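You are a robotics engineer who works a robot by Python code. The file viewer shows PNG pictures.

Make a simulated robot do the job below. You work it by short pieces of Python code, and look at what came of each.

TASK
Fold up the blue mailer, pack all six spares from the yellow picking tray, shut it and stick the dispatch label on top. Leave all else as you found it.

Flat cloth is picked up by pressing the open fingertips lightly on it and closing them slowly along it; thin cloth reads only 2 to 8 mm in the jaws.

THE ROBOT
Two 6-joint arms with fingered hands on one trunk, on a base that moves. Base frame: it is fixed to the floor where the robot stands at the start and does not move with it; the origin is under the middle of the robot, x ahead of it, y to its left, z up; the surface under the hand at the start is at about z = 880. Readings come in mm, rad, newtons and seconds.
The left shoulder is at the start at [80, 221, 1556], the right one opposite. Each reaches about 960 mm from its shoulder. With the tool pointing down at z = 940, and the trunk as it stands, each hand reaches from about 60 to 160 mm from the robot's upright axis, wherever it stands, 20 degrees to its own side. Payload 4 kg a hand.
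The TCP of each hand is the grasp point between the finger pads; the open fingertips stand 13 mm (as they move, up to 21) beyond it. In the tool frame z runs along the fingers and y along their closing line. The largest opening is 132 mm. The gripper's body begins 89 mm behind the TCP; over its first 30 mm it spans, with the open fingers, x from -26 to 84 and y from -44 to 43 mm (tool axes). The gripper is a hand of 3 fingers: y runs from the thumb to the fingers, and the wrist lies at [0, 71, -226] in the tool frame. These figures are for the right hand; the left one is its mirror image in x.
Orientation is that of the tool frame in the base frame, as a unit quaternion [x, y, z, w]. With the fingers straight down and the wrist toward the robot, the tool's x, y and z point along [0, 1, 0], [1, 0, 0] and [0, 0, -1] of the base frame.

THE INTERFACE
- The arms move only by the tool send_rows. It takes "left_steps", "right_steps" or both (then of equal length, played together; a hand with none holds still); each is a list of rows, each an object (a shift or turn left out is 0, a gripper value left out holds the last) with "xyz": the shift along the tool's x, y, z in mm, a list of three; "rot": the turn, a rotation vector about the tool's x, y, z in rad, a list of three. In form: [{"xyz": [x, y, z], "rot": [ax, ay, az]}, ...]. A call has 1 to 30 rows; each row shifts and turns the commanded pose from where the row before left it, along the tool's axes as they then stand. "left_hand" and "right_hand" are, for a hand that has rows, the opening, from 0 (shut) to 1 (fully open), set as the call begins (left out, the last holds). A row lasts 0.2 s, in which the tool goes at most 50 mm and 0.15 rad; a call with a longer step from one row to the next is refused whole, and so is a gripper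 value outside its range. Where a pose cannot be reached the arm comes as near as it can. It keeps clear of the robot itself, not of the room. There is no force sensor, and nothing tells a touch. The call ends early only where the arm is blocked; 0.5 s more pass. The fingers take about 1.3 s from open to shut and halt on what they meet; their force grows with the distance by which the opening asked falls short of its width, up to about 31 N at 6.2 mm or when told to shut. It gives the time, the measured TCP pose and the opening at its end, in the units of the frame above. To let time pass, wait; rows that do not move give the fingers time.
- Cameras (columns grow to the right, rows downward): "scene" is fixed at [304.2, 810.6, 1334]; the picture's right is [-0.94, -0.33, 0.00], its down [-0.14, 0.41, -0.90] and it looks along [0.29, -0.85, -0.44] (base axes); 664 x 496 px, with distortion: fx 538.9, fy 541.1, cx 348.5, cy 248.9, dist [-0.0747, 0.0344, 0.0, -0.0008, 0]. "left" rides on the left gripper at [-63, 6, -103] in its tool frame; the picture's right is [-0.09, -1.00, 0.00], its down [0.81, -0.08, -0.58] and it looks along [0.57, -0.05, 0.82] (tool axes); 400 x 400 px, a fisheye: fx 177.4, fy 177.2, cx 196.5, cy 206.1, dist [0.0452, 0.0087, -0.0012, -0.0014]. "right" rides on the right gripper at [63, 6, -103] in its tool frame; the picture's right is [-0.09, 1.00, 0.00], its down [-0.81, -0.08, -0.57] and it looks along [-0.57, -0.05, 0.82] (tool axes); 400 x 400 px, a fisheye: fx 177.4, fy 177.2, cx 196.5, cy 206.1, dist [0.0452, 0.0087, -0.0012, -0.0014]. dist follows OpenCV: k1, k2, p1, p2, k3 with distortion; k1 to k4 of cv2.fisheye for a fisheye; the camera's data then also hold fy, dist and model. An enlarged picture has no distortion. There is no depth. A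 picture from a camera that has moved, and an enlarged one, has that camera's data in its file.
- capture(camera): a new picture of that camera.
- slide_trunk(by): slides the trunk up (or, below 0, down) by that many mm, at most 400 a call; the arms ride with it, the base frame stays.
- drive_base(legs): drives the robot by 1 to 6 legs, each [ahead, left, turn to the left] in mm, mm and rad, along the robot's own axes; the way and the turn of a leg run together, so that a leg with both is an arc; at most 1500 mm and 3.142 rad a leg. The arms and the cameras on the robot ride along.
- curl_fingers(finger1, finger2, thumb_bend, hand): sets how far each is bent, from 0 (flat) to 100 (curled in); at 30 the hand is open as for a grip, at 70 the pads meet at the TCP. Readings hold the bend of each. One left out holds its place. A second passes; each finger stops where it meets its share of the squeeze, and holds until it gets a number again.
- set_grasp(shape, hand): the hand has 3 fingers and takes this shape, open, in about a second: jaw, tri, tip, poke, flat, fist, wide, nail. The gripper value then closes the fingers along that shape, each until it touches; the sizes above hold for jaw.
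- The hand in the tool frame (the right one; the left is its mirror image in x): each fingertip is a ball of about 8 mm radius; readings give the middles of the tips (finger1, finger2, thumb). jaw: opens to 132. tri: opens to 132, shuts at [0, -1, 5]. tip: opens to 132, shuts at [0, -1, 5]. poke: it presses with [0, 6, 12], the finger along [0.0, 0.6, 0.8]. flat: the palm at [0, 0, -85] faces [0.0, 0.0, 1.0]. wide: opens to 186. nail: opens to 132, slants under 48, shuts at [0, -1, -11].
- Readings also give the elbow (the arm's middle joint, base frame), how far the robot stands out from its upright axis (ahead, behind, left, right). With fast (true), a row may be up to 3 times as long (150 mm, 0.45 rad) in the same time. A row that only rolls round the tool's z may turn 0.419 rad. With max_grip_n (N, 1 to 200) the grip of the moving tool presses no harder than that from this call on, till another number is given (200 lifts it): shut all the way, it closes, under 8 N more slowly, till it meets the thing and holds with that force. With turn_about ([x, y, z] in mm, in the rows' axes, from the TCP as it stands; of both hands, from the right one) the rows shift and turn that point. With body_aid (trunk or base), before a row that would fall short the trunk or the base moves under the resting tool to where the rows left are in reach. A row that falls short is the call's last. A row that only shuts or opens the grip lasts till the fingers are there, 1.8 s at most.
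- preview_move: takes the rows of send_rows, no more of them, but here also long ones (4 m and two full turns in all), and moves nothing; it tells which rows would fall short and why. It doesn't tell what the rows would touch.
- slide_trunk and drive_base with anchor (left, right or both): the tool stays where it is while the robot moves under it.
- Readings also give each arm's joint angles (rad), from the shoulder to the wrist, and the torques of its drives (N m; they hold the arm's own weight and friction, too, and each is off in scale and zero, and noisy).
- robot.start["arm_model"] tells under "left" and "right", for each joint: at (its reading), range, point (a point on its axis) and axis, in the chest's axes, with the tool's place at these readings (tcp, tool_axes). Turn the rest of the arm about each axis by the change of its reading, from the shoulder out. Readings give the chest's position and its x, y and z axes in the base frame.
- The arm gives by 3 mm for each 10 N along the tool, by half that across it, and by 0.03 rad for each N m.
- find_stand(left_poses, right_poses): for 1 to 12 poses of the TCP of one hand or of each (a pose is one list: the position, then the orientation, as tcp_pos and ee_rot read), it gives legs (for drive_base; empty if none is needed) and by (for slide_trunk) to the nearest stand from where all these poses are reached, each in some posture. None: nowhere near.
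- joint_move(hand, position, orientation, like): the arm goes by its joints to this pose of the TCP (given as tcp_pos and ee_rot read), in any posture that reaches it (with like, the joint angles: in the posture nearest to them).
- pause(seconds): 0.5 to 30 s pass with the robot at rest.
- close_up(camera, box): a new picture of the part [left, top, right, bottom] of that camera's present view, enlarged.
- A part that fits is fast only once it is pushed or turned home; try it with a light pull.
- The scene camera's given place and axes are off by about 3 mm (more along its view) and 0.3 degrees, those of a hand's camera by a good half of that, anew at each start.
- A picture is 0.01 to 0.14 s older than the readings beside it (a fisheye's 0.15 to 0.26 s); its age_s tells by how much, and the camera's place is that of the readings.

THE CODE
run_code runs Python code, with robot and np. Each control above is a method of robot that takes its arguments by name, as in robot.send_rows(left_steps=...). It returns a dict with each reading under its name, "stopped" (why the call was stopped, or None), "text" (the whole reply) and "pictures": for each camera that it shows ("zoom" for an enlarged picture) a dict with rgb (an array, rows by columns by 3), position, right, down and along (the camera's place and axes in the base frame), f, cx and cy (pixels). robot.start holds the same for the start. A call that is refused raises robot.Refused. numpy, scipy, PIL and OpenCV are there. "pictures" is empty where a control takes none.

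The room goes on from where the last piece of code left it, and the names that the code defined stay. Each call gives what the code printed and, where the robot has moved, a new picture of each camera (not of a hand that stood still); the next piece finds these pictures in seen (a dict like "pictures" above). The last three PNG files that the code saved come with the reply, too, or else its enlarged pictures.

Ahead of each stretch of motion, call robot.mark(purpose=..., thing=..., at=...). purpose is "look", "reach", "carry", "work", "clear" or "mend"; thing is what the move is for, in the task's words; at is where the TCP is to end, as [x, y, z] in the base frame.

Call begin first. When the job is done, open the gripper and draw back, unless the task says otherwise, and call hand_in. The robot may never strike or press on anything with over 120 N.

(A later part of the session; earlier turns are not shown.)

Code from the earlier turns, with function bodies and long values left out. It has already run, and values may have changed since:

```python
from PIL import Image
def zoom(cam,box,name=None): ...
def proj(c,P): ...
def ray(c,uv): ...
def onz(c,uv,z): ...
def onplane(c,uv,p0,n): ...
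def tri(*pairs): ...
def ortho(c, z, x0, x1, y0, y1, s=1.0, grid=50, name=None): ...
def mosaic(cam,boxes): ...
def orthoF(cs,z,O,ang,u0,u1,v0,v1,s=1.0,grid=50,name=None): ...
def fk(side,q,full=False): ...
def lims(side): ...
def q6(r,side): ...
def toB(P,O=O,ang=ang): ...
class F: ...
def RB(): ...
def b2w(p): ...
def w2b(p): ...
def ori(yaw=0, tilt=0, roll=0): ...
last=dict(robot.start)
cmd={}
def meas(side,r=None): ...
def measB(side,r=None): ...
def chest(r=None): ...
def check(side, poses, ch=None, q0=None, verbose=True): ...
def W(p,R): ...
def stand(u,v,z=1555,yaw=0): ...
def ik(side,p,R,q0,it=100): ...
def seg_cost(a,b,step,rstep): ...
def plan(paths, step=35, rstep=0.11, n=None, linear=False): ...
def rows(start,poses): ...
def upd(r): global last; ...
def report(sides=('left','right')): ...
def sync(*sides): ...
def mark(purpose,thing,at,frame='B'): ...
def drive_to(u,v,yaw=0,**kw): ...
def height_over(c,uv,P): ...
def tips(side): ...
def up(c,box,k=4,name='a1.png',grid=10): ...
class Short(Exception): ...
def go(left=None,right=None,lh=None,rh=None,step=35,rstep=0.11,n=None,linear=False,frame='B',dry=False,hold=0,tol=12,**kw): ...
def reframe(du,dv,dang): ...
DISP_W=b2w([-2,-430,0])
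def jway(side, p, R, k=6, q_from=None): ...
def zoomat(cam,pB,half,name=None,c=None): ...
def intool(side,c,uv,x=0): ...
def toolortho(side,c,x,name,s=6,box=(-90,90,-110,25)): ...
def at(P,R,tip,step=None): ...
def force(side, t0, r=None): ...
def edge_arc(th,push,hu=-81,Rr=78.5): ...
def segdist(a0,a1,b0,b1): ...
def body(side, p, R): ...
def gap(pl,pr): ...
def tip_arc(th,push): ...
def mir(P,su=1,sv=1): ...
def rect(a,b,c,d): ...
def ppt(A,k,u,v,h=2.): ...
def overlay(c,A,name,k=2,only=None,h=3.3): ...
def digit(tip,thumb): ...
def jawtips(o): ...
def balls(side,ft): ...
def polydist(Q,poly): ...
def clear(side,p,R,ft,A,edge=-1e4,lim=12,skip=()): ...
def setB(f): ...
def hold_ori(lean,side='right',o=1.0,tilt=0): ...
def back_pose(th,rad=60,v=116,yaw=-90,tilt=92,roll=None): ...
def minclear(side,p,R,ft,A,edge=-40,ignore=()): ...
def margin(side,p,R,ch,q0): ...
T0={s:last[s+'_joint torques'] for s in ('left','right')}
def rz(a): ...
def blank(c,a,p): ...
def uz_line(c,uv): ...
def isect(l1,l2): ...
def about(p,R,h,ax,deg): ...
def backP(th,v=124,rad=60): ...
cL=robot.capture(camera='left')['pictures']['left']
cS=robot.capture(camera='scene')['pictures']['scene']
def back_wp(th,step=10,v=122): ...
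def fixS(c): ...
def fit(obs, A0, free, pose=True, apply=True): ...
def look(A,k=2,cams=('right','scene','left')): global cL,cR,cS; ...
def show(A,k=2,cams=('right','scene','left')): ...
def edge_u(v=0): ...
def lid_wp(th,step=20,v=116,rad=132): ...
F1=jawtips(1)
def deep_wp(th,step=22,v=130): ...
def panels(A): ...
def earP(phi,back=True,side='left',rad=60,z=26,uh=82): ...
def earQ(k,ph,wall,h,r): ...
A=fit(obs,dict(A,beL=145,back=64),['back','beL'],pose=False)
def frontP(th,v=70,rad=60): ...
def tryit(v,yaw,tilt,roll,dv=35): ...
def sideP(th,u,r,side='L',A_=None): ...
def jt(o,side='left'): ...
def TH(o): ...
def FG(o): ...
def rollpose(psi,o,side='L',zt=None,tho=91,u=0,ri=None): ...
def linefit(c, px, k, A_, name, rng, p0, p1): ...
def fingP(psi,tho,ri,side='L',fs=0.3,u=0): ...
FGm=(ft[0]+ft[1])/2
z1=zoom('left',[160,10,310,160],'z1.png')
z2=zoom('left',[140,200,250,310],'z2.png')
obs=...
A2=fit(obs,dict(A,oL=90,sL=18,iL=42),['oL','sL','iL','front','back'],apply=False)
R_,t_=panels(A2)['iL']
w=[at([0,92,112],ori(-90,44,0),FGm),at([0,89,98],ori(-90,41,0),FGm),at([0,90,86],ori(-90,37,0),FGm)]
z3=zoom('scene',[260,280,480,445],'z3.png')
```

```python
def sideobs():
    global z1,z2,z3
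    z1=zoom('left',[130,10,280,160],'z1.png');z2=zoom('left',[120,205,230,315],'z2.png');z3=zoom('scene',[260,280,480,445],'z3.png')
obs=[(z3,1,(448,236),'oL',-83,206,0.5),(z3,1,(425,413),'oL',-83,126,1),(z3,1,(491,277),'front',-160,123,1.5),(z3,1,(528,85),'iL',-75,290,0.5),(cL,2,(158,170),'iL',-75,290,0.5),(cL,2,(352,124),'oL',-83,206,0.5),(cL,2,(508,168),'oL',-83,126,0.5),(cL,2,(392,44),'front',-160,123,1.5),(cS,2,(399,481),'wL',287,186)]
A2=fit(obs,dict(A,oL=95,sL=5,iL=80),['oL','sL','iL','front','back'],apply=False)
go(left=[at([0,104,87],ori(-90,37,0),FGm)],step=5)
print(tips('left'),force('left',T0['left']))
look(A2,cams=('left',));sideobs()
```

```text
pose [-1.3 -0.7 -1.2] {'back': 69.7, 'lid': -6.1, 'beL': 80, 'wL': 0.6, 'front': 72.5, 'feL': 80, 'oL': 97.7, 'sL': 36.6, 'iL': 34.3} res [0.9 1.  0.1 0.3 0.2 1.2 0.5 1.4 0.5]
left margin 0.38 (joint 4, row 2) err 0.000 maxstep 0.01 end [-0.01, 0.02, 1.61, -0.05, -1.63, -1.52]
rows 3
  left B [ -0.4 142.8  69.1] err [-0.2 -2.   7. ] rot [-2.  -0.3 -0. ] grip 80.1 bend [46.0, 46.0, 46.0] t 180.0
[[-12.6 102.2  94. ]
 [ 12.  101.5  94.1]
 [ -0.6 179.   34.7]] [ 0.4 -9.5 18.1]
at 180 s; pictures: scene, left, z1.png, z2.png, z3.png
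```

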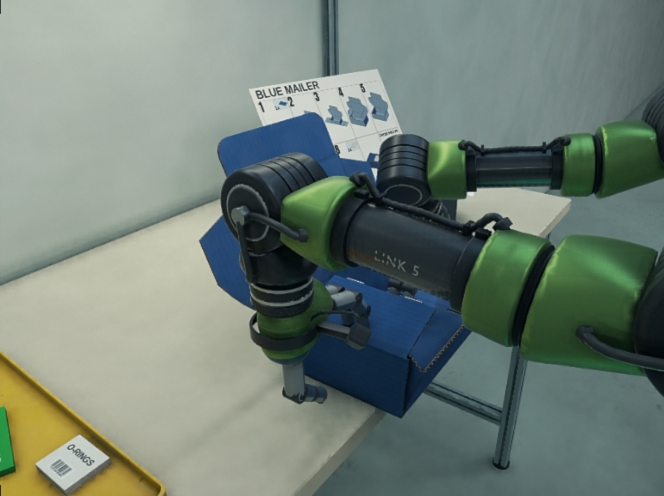

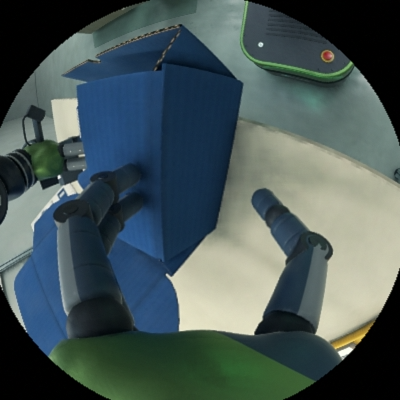

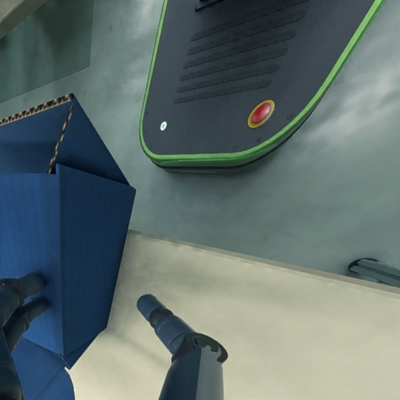

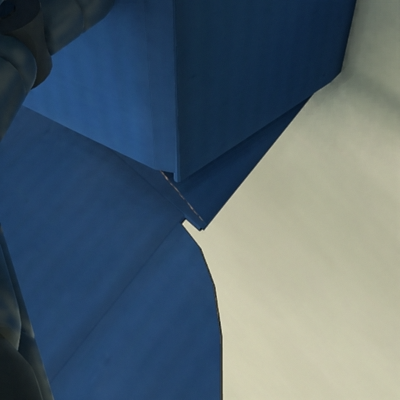

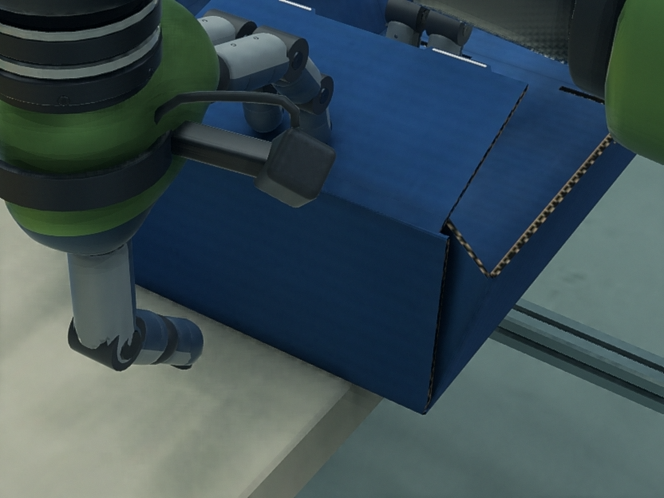

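```python
A.update(back=70,front=72.5,oL=97.7,sL=30,iL=41,feL=104,beL=104)
def horiz(yaw,pitch,roll,side='right'):
    # tool z points along yaw (deg from +u), pitched down; roll 90: fingers away from the robot, 0: fingers on top
    z=np.array([np.cos(np.radians(yaw))*np.cos(np.radians(pitch)),np.sin(np.radians(yaw))*np.cos(np.radians(pitch)),-np.sin(np.radians(pitch))])
    up=np.array([0,0,1.])-z*z[2];up/=np.linalg.norm(up);fw=np.cross(z,up)*(1 if side=='right' else -1)
    y=up*np.cos(np.radians(roll))+fw*np.sin(np.radians(roll))
    return np.stack([np.cross(y,z),y,z],1)
print(horiz(90,15,79).round(2))
q=q6(last,'right')
for P_ in ([0,-115,90],[112,-190,45],[-112,-190,45],[50,-75,40],[-50,-75,40]):
    for o in ((90,15,79),(90,25,79),(75,25,79),(90,45,79),(60,30,60)):
        R=horiz(*o);m,q_=margin('right',np.array(P_,float),R,chest(),q);print(P_,o,round(m,2),q_.round(2))
print(lims('right'),w2b([*DISP_W[:2],880]))
zz=zoom('right',[0,0,400,400],'z1.png')
overlay(robot.capture(camera='right')['pictures']['right'],A,'a1.png')
```

```text
[[-0.2  1.   0. ]
 [ 0.2  0.1  1. ]
 [ 0.9  0.2 -0.3]]
[0, -115, 90] (90, 15, 79) -0.11 [ 0.2  0.5  0.5  0.7 -2.1 -1. ]
[0, -115, 90] (90, 25, 79) -0.19 [ 0.2  0.4  0.8  0.6 -2.2 -0.8]
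[0, -115, 90] (75, 25, 79) -0.12 [ 0.2  0.2  1.1  0.8 -2.1 -0.5]
[0, -115, 90] (90, 45, 79) -0.24 [ 0.1  0.3  1.2  0.5 -2.2 -0.5]
[0, -115, 90] (60, 30, 60) 0.08 [ 0.2  0.   1.5  0.7 -1.9 -0.5]
[112, -190, 45] (90, 15, 79) -1 [ 0.3  0.8  0.2  0.6 -1.9 -1. ]
[112, -190, 45] (90, 25, 79) -1 [ 0.3  0.8  0.2  0.5 -1.8 -0.9]
[112, -190, 45] (75, 25, 79) -1 [ 0.3  0.8  0.2  0.6 -1.8 -0.8]
[112, -190, 45] (90, 45, 79) -1 [ 0.2  0.8  0.2  0.3 -1.8 -0.8]
[112, -190, 45] (60, 30, 60) 0.24 [ 0.3  0.5  0.6  0.6 -1.7 -0.8]
[-112, -190, 45] (90, 15, 79) -0.2 [ 0.5  0.3  0.7  0.4 -2.2 -1.2]
[-112, -190, 45] (90, 25, 79) -0.25 [ 0.4  0.2  1.   0.4 -2.3 -1. ]
[-112, -190, 45] (75, 25, 79) -0.21 [ 0.5  0.1  1.2  0.5 -2.2 -0.8]
[-112, -190, 45] (90, 45, 79) -0.27 [ 0.3  0.1  1.4  0.3 -2.3 -0.8]
[-112, -190, 45] (60, 30, 60) -0.02 [ 0.6 -0.1  1.5  0.5 -2.  -0.9]
[50, -75, 40] (90, 15, 79) -1 [ 0.1  0.7  0.2  0.7 -1.8 -1. ]
[50, -75, 40] (90, 25, 79) -1 [ 0.1  0.7  0.2  0.6 -1.8 -0.9]
[50, -75, 40] (75, 25, 79) 0.14 [ 0.1  0.5  0.5  0.8 -1.8 -0.7]
[50, -75, 40] (90, 45, 79) 0.06 [ 0.   0.5  0.7  0.5 -1.9 -0.5]
[50, -75, 40] (60, 30, 60) 0.3 [ 0.1  0.2  1.1  0.8 -1.7 -0.5]
[-50, -75, 40] (90, 15, 79) 0.0 [ 0.2  0.4  0.5  0.7 -2.  -1. ]
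[-50, -75, 40] (90, 25, 79) -0.07 [ 0.1  0.3  0.9  0.6 -2.1 -0.8]
[-50, -75, 40] (75, 25, 79) 0.01 [ 0.2  0.1  1.1  0.8 -2.  -0.6]
[-50, -75, 40] (90, 45, 79) -0.12 [ 0.   0.2  1.2  0.5 -2.1 -0.4]
[-50, -75, 40] (60, 30, 60) 0.24 [ 0.1 -0.1  1.4  0.7 -1.8 -0.5]
[[-1.9  1.9]
 [-1.2  2.2]
 [ 0.   2.6]
 [-2.9  2.9]
 [-2.   2. ]
 [-3.   3. ]] [ 152.1 -445.1    0. ]
at 180 s; pictures: z1.png, a1.png
```

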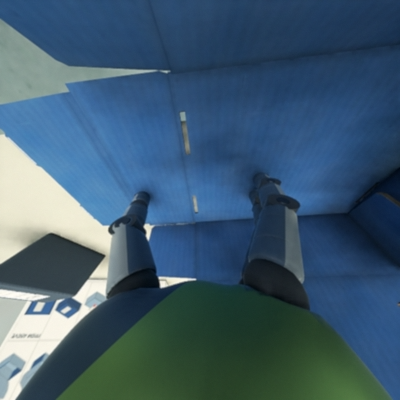

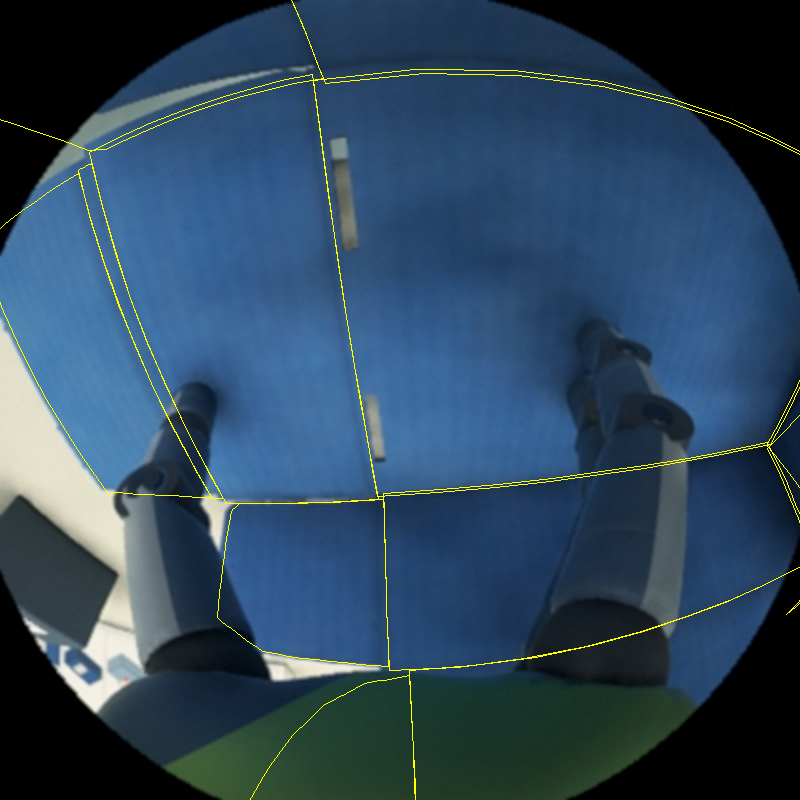

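```python
A.update(feR=-8)
ReR=ori(94,81,-40);Rf2R=ori(90,84,-25);thR=np.array([0,-74.8,4.])
def pathcheck(P,side,ft,A_,tip,lim=12):
    for i,(p,R) in enumerate(P[side]):
        pb,Rb=w2b(p),RB().T@R;o='left' if side=='right' else 'right'
        oth=P[o][i] if o in P else cmd[o]
        print(i,(pb+Rb@tip).round(),clear(side,pb,Rb,ft,A_,edge=edge_u(-200 if side=='right' else 200),lim=lim),gap(*((oth,(p,R)) if side=='right' else ((p,R),oth)))[0])
wr=[at([22,-192,26],ori(90,8,-2),thR,20),at([45,-215,36],ori(91,42,-16),thR),at([90,-228,40],ori(93,72,-34),thR),at([120,-215,38],ReR,thR,20),at([116,-182,36],ReR,thR,20)]
P=go(right=wr,rstep=0.14,dry=True);pathcheck(P,'right',F1,A,thR)
seq=((0,28,57),(25,28,57),(50,28,56),(75,27,56),(100,26,56),(122,25,57),(140,24,58),(155,23,58))
wb=[at(earQ('beR',ph,70,h,r),ReR,thR) for ph,h,r in seq];q=q6(last,'right')
for (ph,h,r),x in zip(seq,wb):
    m,q=margin('right',*x,chest(),q);print(ph,(x[0]+ReR@thR).round(),clear('right',*x,F1,dict(A,beR=ph)),gap(cmd['left'],W(*x)),round(m,2))
for o in ((60,10,79),(55,10,79),(50,10,79),(55,0,79),(55,15,70),(65,5,79)):
    m,q_=margin('right',np.array([5,-120,88.]),horiz(*o),chest(),q6(last,'right'));print(o,round(m,2),q_.round(2))
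```

```text
right margin 0.23 (joint 5, row 12) err 0.000 maxstep 0.30 end [0.4, 0.34, 0.85, 1.02, -1.25, -2.72]
rows 14 every row is in reach
right fingertips at the last pose, as now bent (base frame): [[425.0, 32.0, 1022.0], [443.0, 29.0, 1038.0], [522.0, -10.0, 917.0]]
0 [  20. -189.   16.] th2-oR:5 th2-table:8 141
1 [  23. -192.   27.]  159
2 [  27. -197.   31.]  189
3 [  31. -202.   34.]  202
4 [  36. -208.   36.]  217
5 [  42. -213.   36.]  233
6 [  50. -217.   36.]  249
7 [  60. -223.   37.]  266
8 [  71. -228.   38.]  284
9 [  81. -230.   39.]  299
10 [  91. -228.   40.]  310
11 [ 115. -218.   38.]  315
12 [ 121. -208.   37.]  310
13 [ 116. -182.   36.] th1-beR:0 th2-beR:1 283
0 [ 100. -180.   25.] th1-beR:-9 th2-beR:-9 (279, 'fing', 'fing') 0.26
25 [  76. -179.   34.] th1-beR:-1 th2-beR:-1 (276, 'fing', 'fing') 0.31
50 [  56. -166.   41.] th2-beR:0 th1-beR:8 (265, 'fing', 'fing') 0.35
75 [  42. -147.   45.] th2-beR:0 (246, 'fing', 'fing') 0.39
100 [  37. -123.   46.] th2-beR:0 (223, 'fing', 'fing') 0.43
122 [  39. -101.   44.] th2-beR:0 (201, 'fing', 'fing') 0.46
140 [ 47. -85.  40.] th2-beR:0 (184, 'fing', 'fing') 0.47
155 [ 58. -74.  35.] th2-beR:0 (173, 'fing', 'fing') 0.47
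(60, 10, 79) 0.04 [ 0.3  0.1  1.   1.1 -2.  -0.6]
(55, 10, 79) 0.1 [ 0.3  0.1  1.1  1.1 -1.9 -0.6]
(50, 10, 79) 0.17 [ 0.4  0.   1.2  1.2 -1.8 -0.5]
(55, 0, 79) 0.1 [ 0.4  0.1  0.9  1.2 -1.9 -0.8]
(55, 15, 70) 0.14 [ 0.3  0.   1.2  1.  -1.9 -0.6]
(65, 5, 79) 0.0 [ 0.3  0.2  0.8  1.  -2.  -0.8]
at 180 s; pictures: scene
```

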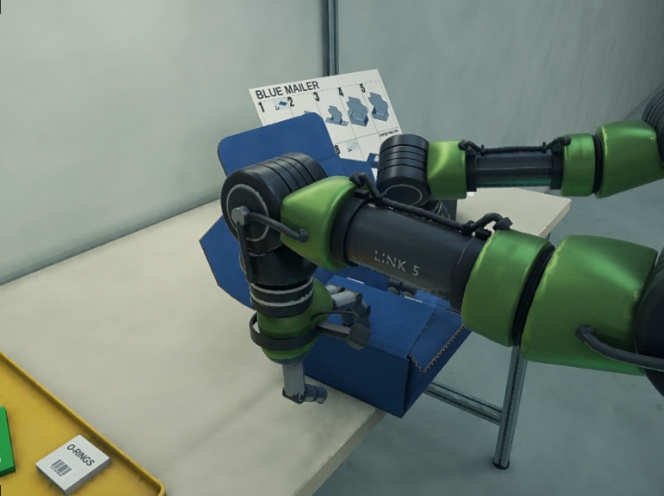

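```python
pl=(w2b(cmd['left'][0])+[0,-3,-3],RB().T@cmd['left'][1])
wr[-1]=at([119,-182,36],ReR,thR,20);wr[-2]=at([122,-215,38],ReR,thR,20)
mark('reach','mailer ear',wr[-1][0])
go(left=[pl]*len(wr),right=wr,rstep=0.14,tol=16)
print(tips('left'),force('left',T0['left']),tips('right'))
look(A,cams=('left','scene','right'))
```

```text
left margin 0.38 (joint 4, row 0) err 0.000 maxstep 0.00 end [-0.02, 0.02, 1.6, -0.05, -1.63, -1.52]
right margin 0.22 (joint 5, row 12) err 0.000 maxstep 0.30 end [0.39, 0.35, 0.84, 1.02, -1.25, -2.73]
rows 14
  left B [ -0.1 140.5  69. ] err [ 0.1 -1.3  9.9] rot [-2.1 -0.3 -0.3] grip 79.3 bend [46.0, 46.0, 46.0] t 184.1
  right B [  69.4 -177.6   93.3] err [-1.3 -0.   0.2] rot [0.1 0.1 0.1] grip 132.1 bend [30.0, 30.0, 30.0] t 184.1
[[-11.8 100.5  94.9]
 [ 11.1 101.1  94.5]
 [ -0.1 176.6  34.6]] [-3.9 -2.9 23.9] [[  12.2 -164.3  141. ]
 [  31.5 -162.8  156.3]
 [ 117.2 -182.1   36. ]]
at 184 s; pictures: scene, right, a1.png, a2.png, a3.png
```

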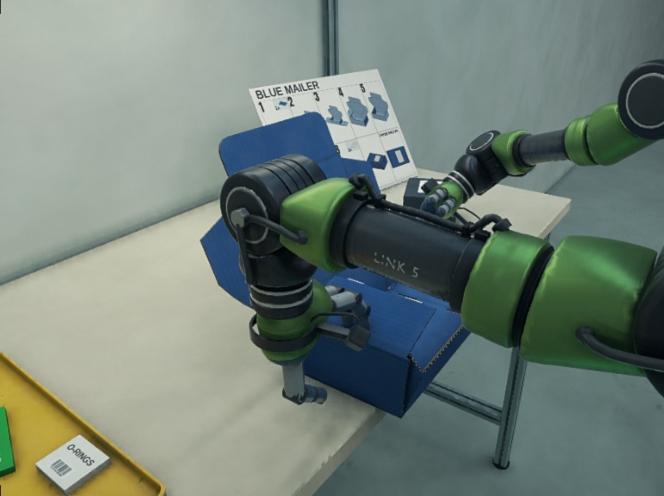

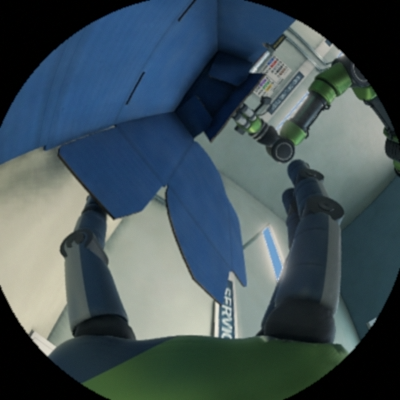

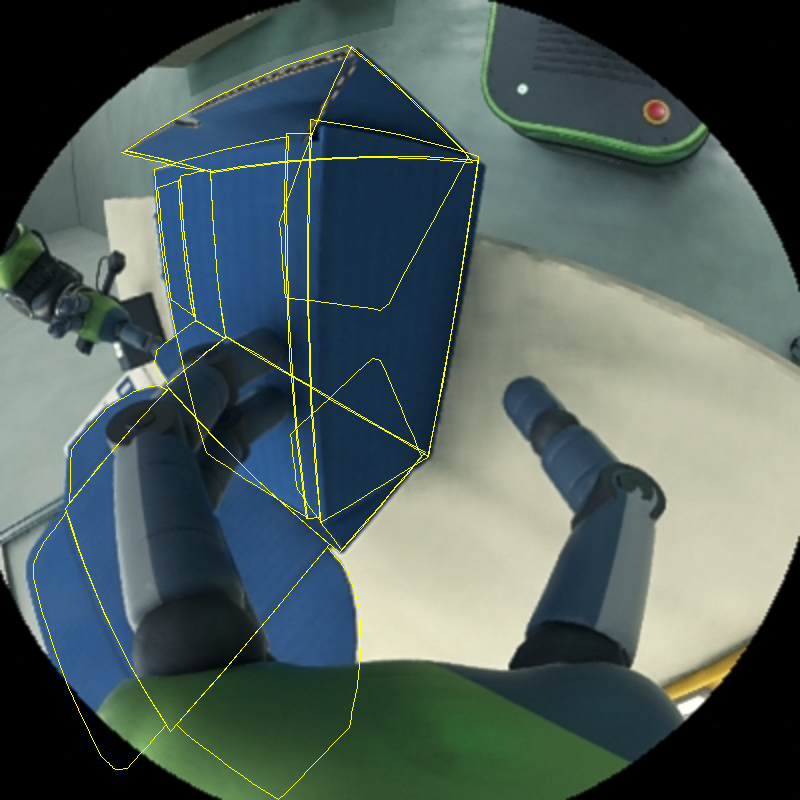

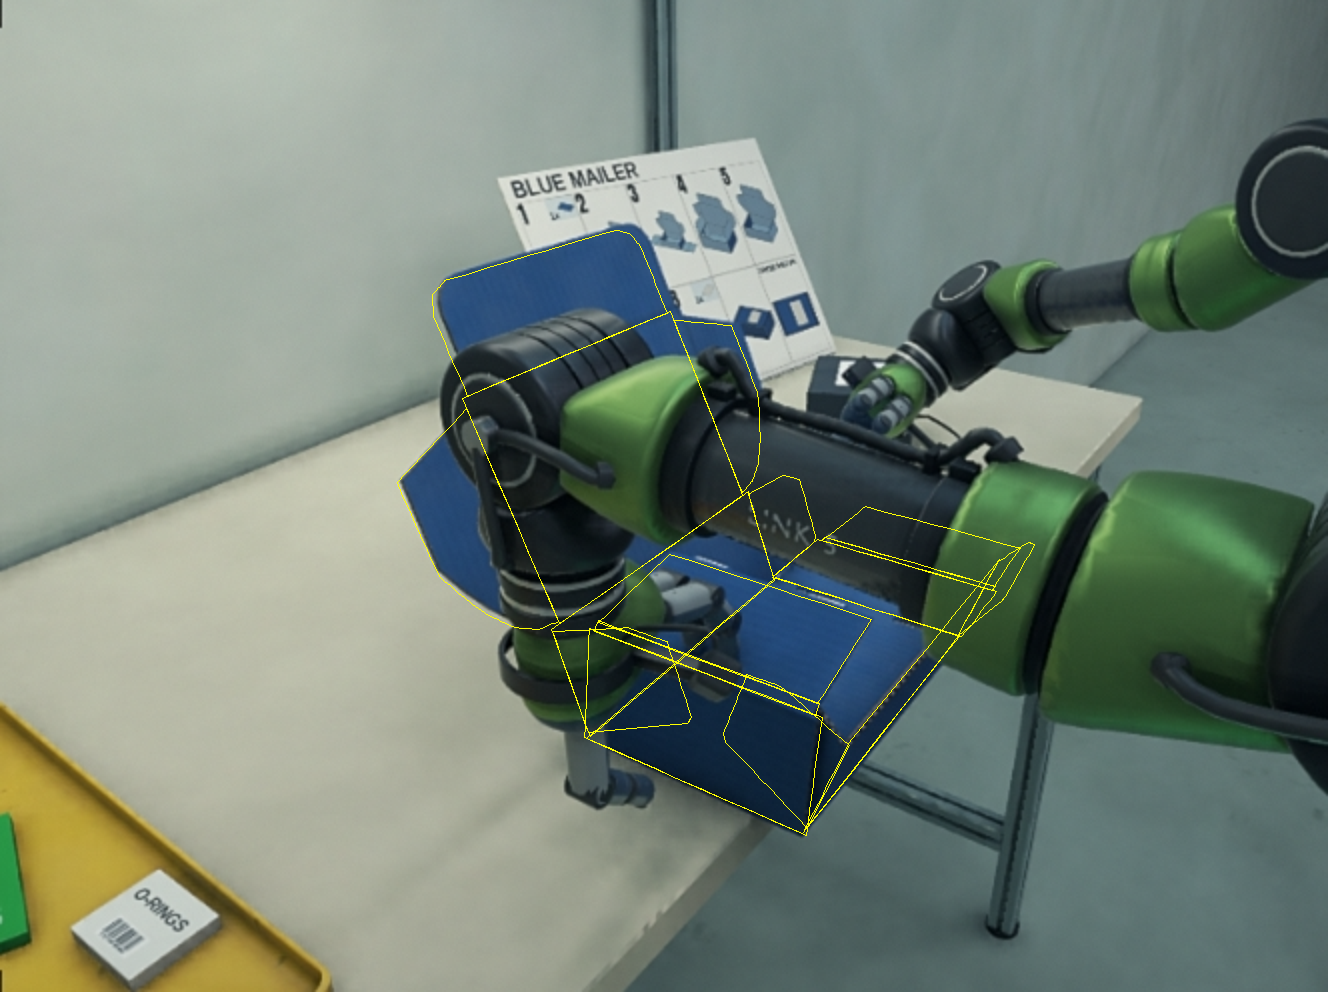

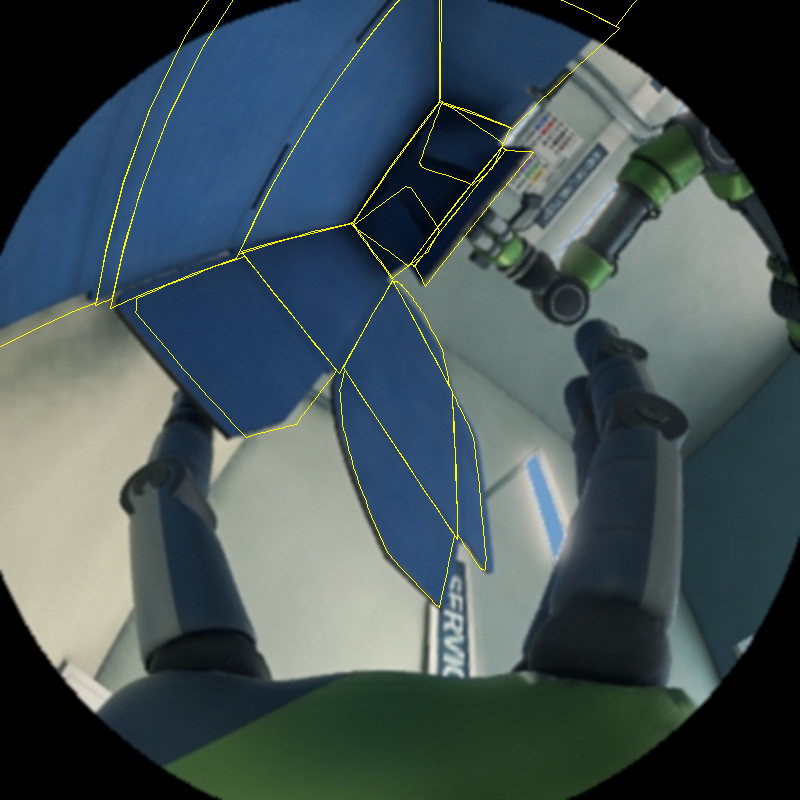

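```python
z1=zoom('right',[170,45,275,150],'z1.png')
im=z1['rgb'].astype(float);im=np.clip((im/255)**0.55*255,0,255).astype(np.uint8)
Image.fromarray(im).resize((1000,1000),Image.BICUBIC).save('z1.png')
overlay(dict(z1,rgb=im),A,'z2.png',k=2)
```

```text
at 184 s; pictures: z1.png, z2.png
```

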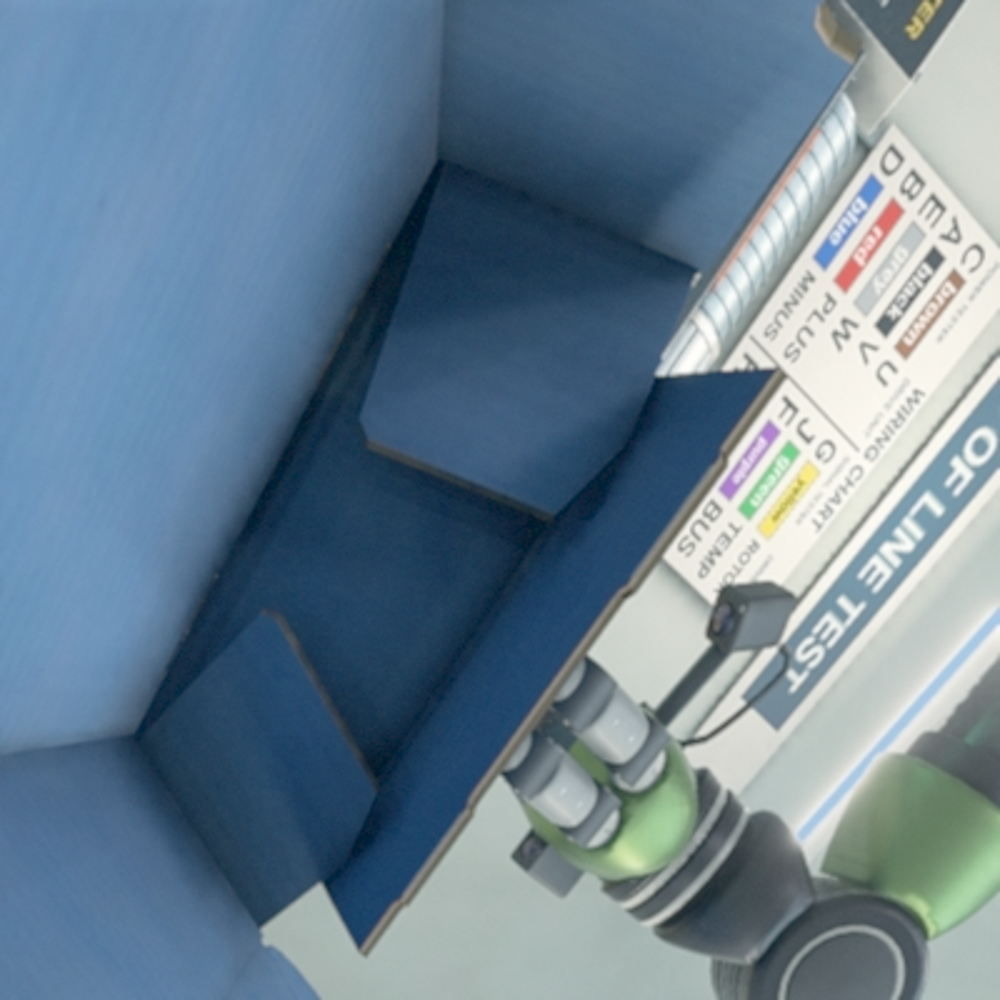

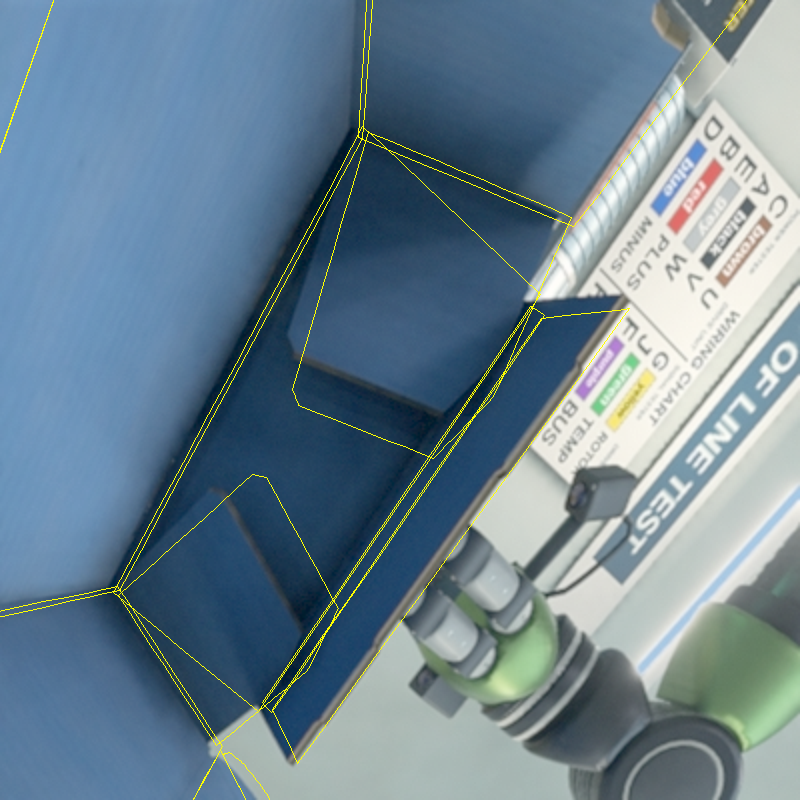

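```python
obs=[(z1,2.5,(358,415),'feL',-84,197,3),(z1,2.5,(366,443),'feL',-88,201,3),(z1,2.5,(553,516),'feL',-141,201,3),(z1,2.5,(268,610),'beL',88,201,3),(z1,2.5,(374,790),'beL',141,201,3),
     (z1,2.5,(440,160),'base',-81,123,3),(z1,2.5,(137,737),'base',81,123,3),(z1,2.5,(778,370),'iL',-75,290,3),(z1,2.5,(362,950),'iL',75,290,3),(z1,2.5,(698,272),'front',-160,123,3),(z1,2.5,(262,930),'back',160,123,3),
     (cL,2,(322,126),'oL',-83,206,0.5),(cL,2,(484,164),'oL',-83,126,0.5),(cL,2,(357,48),'front',-160,123,1.5),(cS,2,(401,481),'wL',287,186),(cS,2,(869,620),'iL',-75,290,0.5)]
A2=fit(obs,A,['oL','sL','iL','front','back','feL','beL'],apply=False)
for k,s in (('feL',-1),('beL',1)):
    R_,t_=panels(A2)['iL']
    for p in ((154,177),(141,201)): P_=ppt(A2,k,s*p[0],p[1]);print(k,P_.round(1),((P_-t_)@R_).round(1))
```

```text
pose [-0.1 -0.6 -0.8] {'back': 71.0, 'lid': -6.1, 'beL': 128.5, 'wL': 0.6, 'front': 74.2, 'feL': 124.6, 'oL': 96.7, 'sL': 52.5, 'iL': 20.5, 'feR': -8} res [2.5 2.4 1.8 4.4 2.2 3.3 2.2 1.1 0.1 6.5 5.6 0.8 1.3 2.4 0.8 1.3]
feL [-58.1  92.3  84.3] [-58.1 230.9   6. ]
feL [-35.6  78.7  77.2] [-35.6 243.   15.4]
beL [64.8 89.4 84.8] [ 64.8 233.9   6.1]
beL [42.8 74.4 78.6] [ 42.8 247.5  14.8]
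at 184 s; pictures: none, as the robot has not moved
```

```python
reframe(-0.1,-0.6,-0.7);A=A2
seq=((0,28,57),(25,28,57),(50,28,56),(75,27,56),(100,26,56),(122,25,57),(138,24,58),(151,23,58))
wb=[at(earQ('beR',ph,71,h,r),ReR,thR) for ph,h,r in seq]
mark('work','mailer ear',wb[-1][0])
go(right=wb,step=17,hold=3)
print(tips('right'),force('right',T0['right']));report(['left'])
look(dict(A,beR=155),cams=('left','scene','right'))
```

```text
right margin 0.26 (joint 5, row 0) err 0.000 maxstep 0.10 end [0.21, 0.02, 1.27, 1.01, -1.15, -2.52]
rows 14
  right B [  3.5 -70.9  93.7] err [-2.2  1.6  1. ] rot [-0.1  0.1  0.3] grip 131.7 bend [30.0, 30.0, 30.0] t 187.4
[[-53.7 -57.6 141.4]
 [-34.4 -56.  156.7]
 [ 51.3 -75.3  36.4]] [-1.4 -4.  -2.7]
  left B [ -1.8 141.5  68.7] err [ 0.  -0.9  9.6] rot [-2.  -0.5  0. ] grip 80.0 bend [46.0, 46.0, 46.0] t 187.4
at 187 s; pictures: scene, right, a1.png, a2.png, a3.png
```

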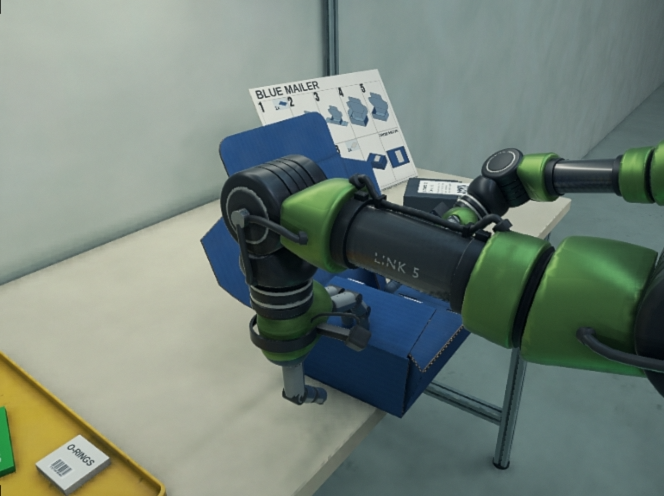

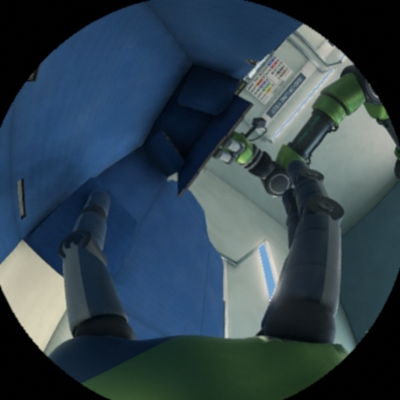

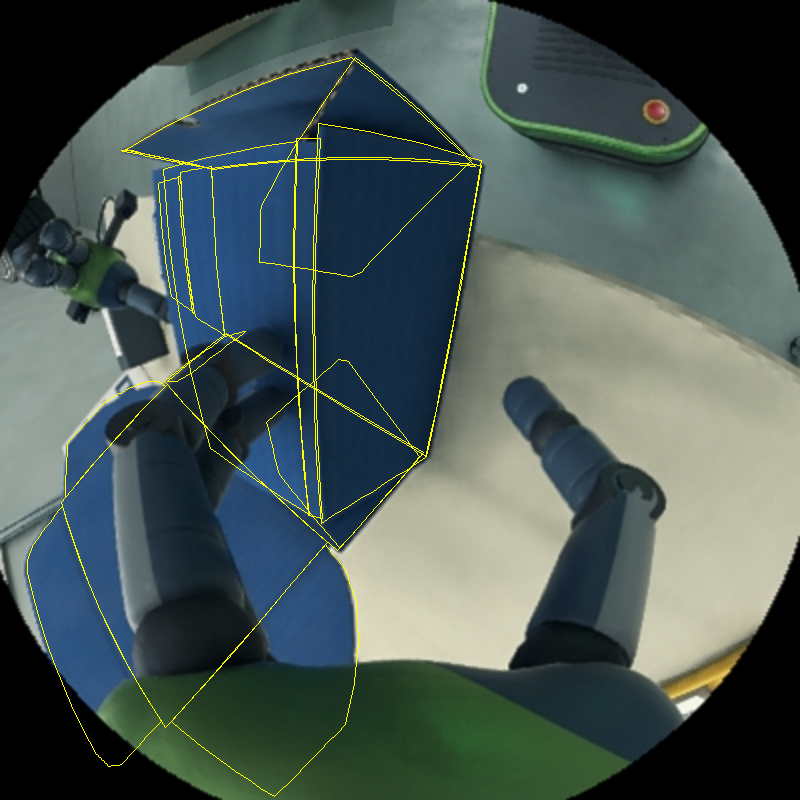

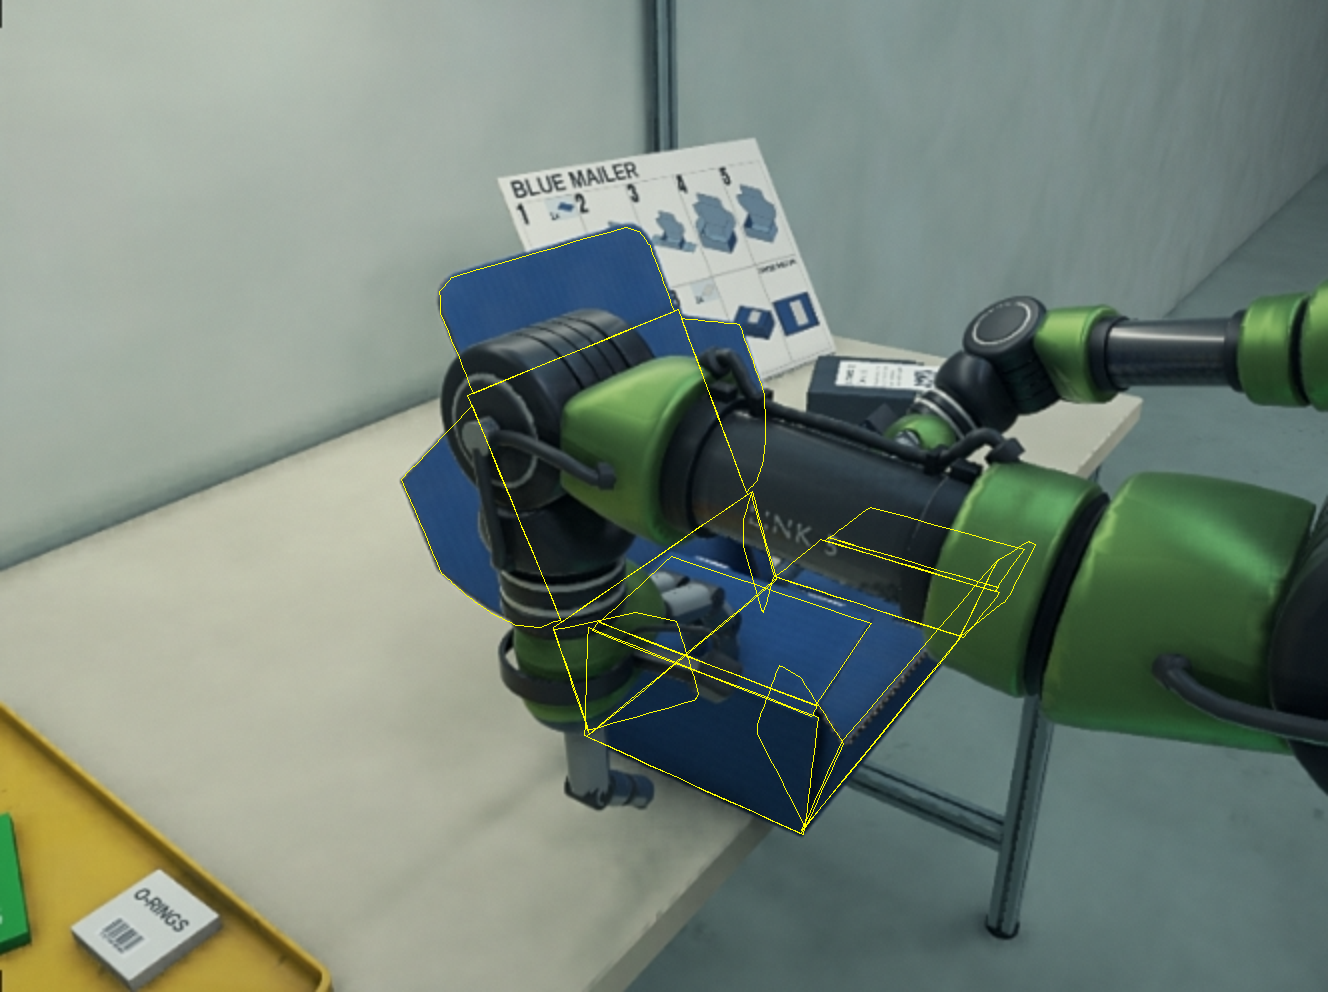

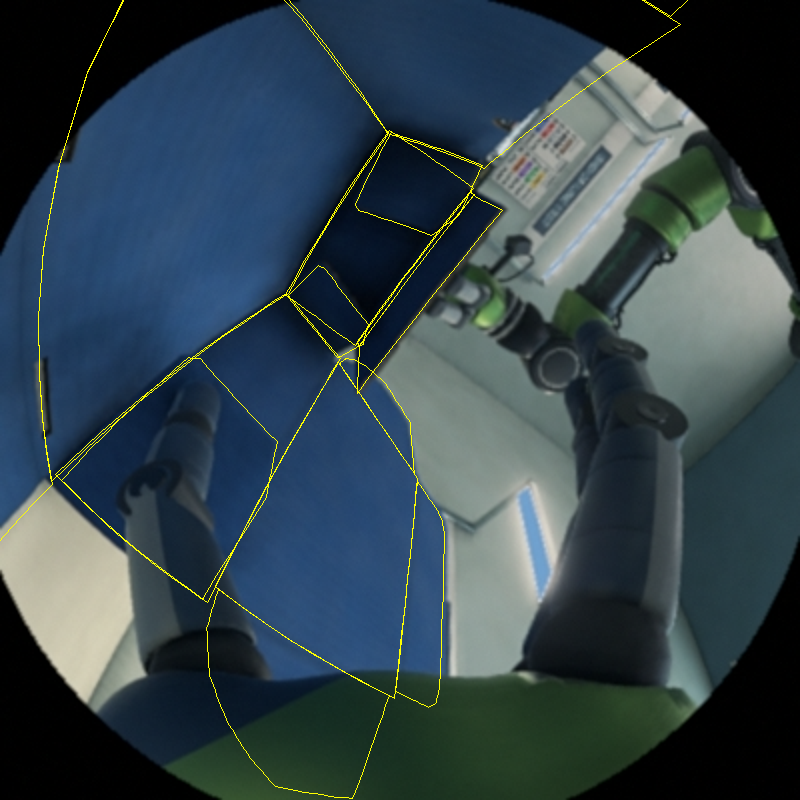

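```python
A.update(beR=80,front=73)
wr=[at([36,-110,38],ReR,thR,22),at([28,-160,40],ReR,thR,25),at([-35,-218,42],ori(92,82,-34),thR),at([-95,-230,40],Rf2R,thR,30),at([-122,-214,35],Rf2R,thR,25),at([-121,-184,30],Rf2R,thR,22)]
seq=((0,28,57),(25,28,57),(50,27,56),(75,26,56),(100,24,56),(122,22,57),(140,20,58),(155,19,58))
wf=[at(earQ('feR',ph,73,h,r),Rf2R,thR,17) for ph,h,r in seq]
P=go(right=wr,dry=True);pathcheck(P,'right',F1,A,thR,lim=15)
P=go(right=wr+wf,dry=True)
for (ph,h,r),x in zip(seq,wf): print(ph,(x[0]+Rf2R@thR).round(),clear('right',*x[:2],F1,dict(A,feR=ph)))
```

```text
right margin 0.28 (joint 4, row 8) err 0.000 maxstep 0.09 end [0.72, -0.2, 1.53, 0.8, -1.66, -2.57]
rows 11 every row is in reach
right fingertips at the last pose, as now bent (base frame): [[224.0, 83.0, 1041.0], [245.0, 77.0, 1051.0], [290.0, 47.0, 911.0]]
0 [ 43. -94.  37.] th1-beR:-10 th0-beR:-7 th2-beR:7 191
1 [  35. -114.   38.] th1-beR:-10 th2-beR:-9 th0-beR:12 212
2 [  32. -137.   39.] th2-beR:-5 th1-beR:12 235
3 [  27. -161.   40.]  260
4 [   7. -189.   40.]  289
5 [ -23. -213.   42.]  318
6 [ -56. -222.   42.]  332
7 [ -90. -229.   40.]  346
8 [-114. -224.   37.]  349
9 [-124. -206.   33.] th2-feR:12 336
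10 [-121. -184.   30.] th2-feR:10 th1-feR:11 315
right margin 0.28 (joint 4, row 8) err 0.000 maxstep 0.10 end [0.27, -0.19, 1.52, 0.89, -1.33, -2.28]
rows 21 every row is in reach
right fingertips at the last pose, as now bent (base frame): [[316.0, 172.0, 1040.0], [337.0, 166.0, 1050.0], [382.0, 136.0, 911.0]]
0 [ -98. -180.   26.] th1-feR:0 th2-feR:0
25 [ -74. -179.   33.] th2-feR:0 th1-feR:9
50 [ -54. -166.   39.] th2-feR:0
75 [ -39. -147.   42.] th2-feR:0
100 [ -34. -123.   42.] th2-feR:0
122 [ -36. -101.   39.] th2-feR:0
140 [-44. -85.  34.] th2-feR:0 th1-feR:11
155 [-55. -74.  30.] th2-feR:0 th1-feR:6
at 187 s; pictures: scene
```

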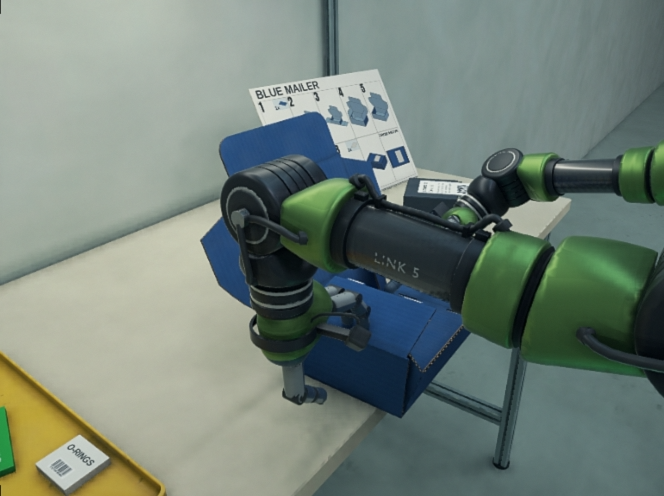

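```python
mark('work','mailer ear',wf[-1][0])
go(right=wr+wf,hold=3)
print(tips('right'),force('right',T0['right']));report(['left'])
look(dict(A,feR=155),cams=('left','scene','right'))
```

```text
right margin 0.28 (joint 4, row 8) err 0.000 maxstep 0.10 end [0.27, -0.19, 1.52, 0.89, -1.33, -2.28]
rows 24
  right B [-88.2 -69.8 100.4] err [-1.7  0.9  2.7] rot [-0.2 -0.   0.1] grip 132.1 bend [30.0, 30.0, 30.0] t 192.8
[[-130.6  -56.   161.5]
 [-108.   -55.8  171.4]
 [ -57.   -73.9   32.7]] [-0.7 -9.2 -1.8]
  left B [ -1.7 141.1  68.6] err [ 0.1 -1.3  9.5] rot [-2.  -0.2 -0.2] grip 79.9 bend [46.0, 46.0, 46.0] t 192.8
at 193 s; pictures: scene, right, a1.png, a2.png, a3.png
```

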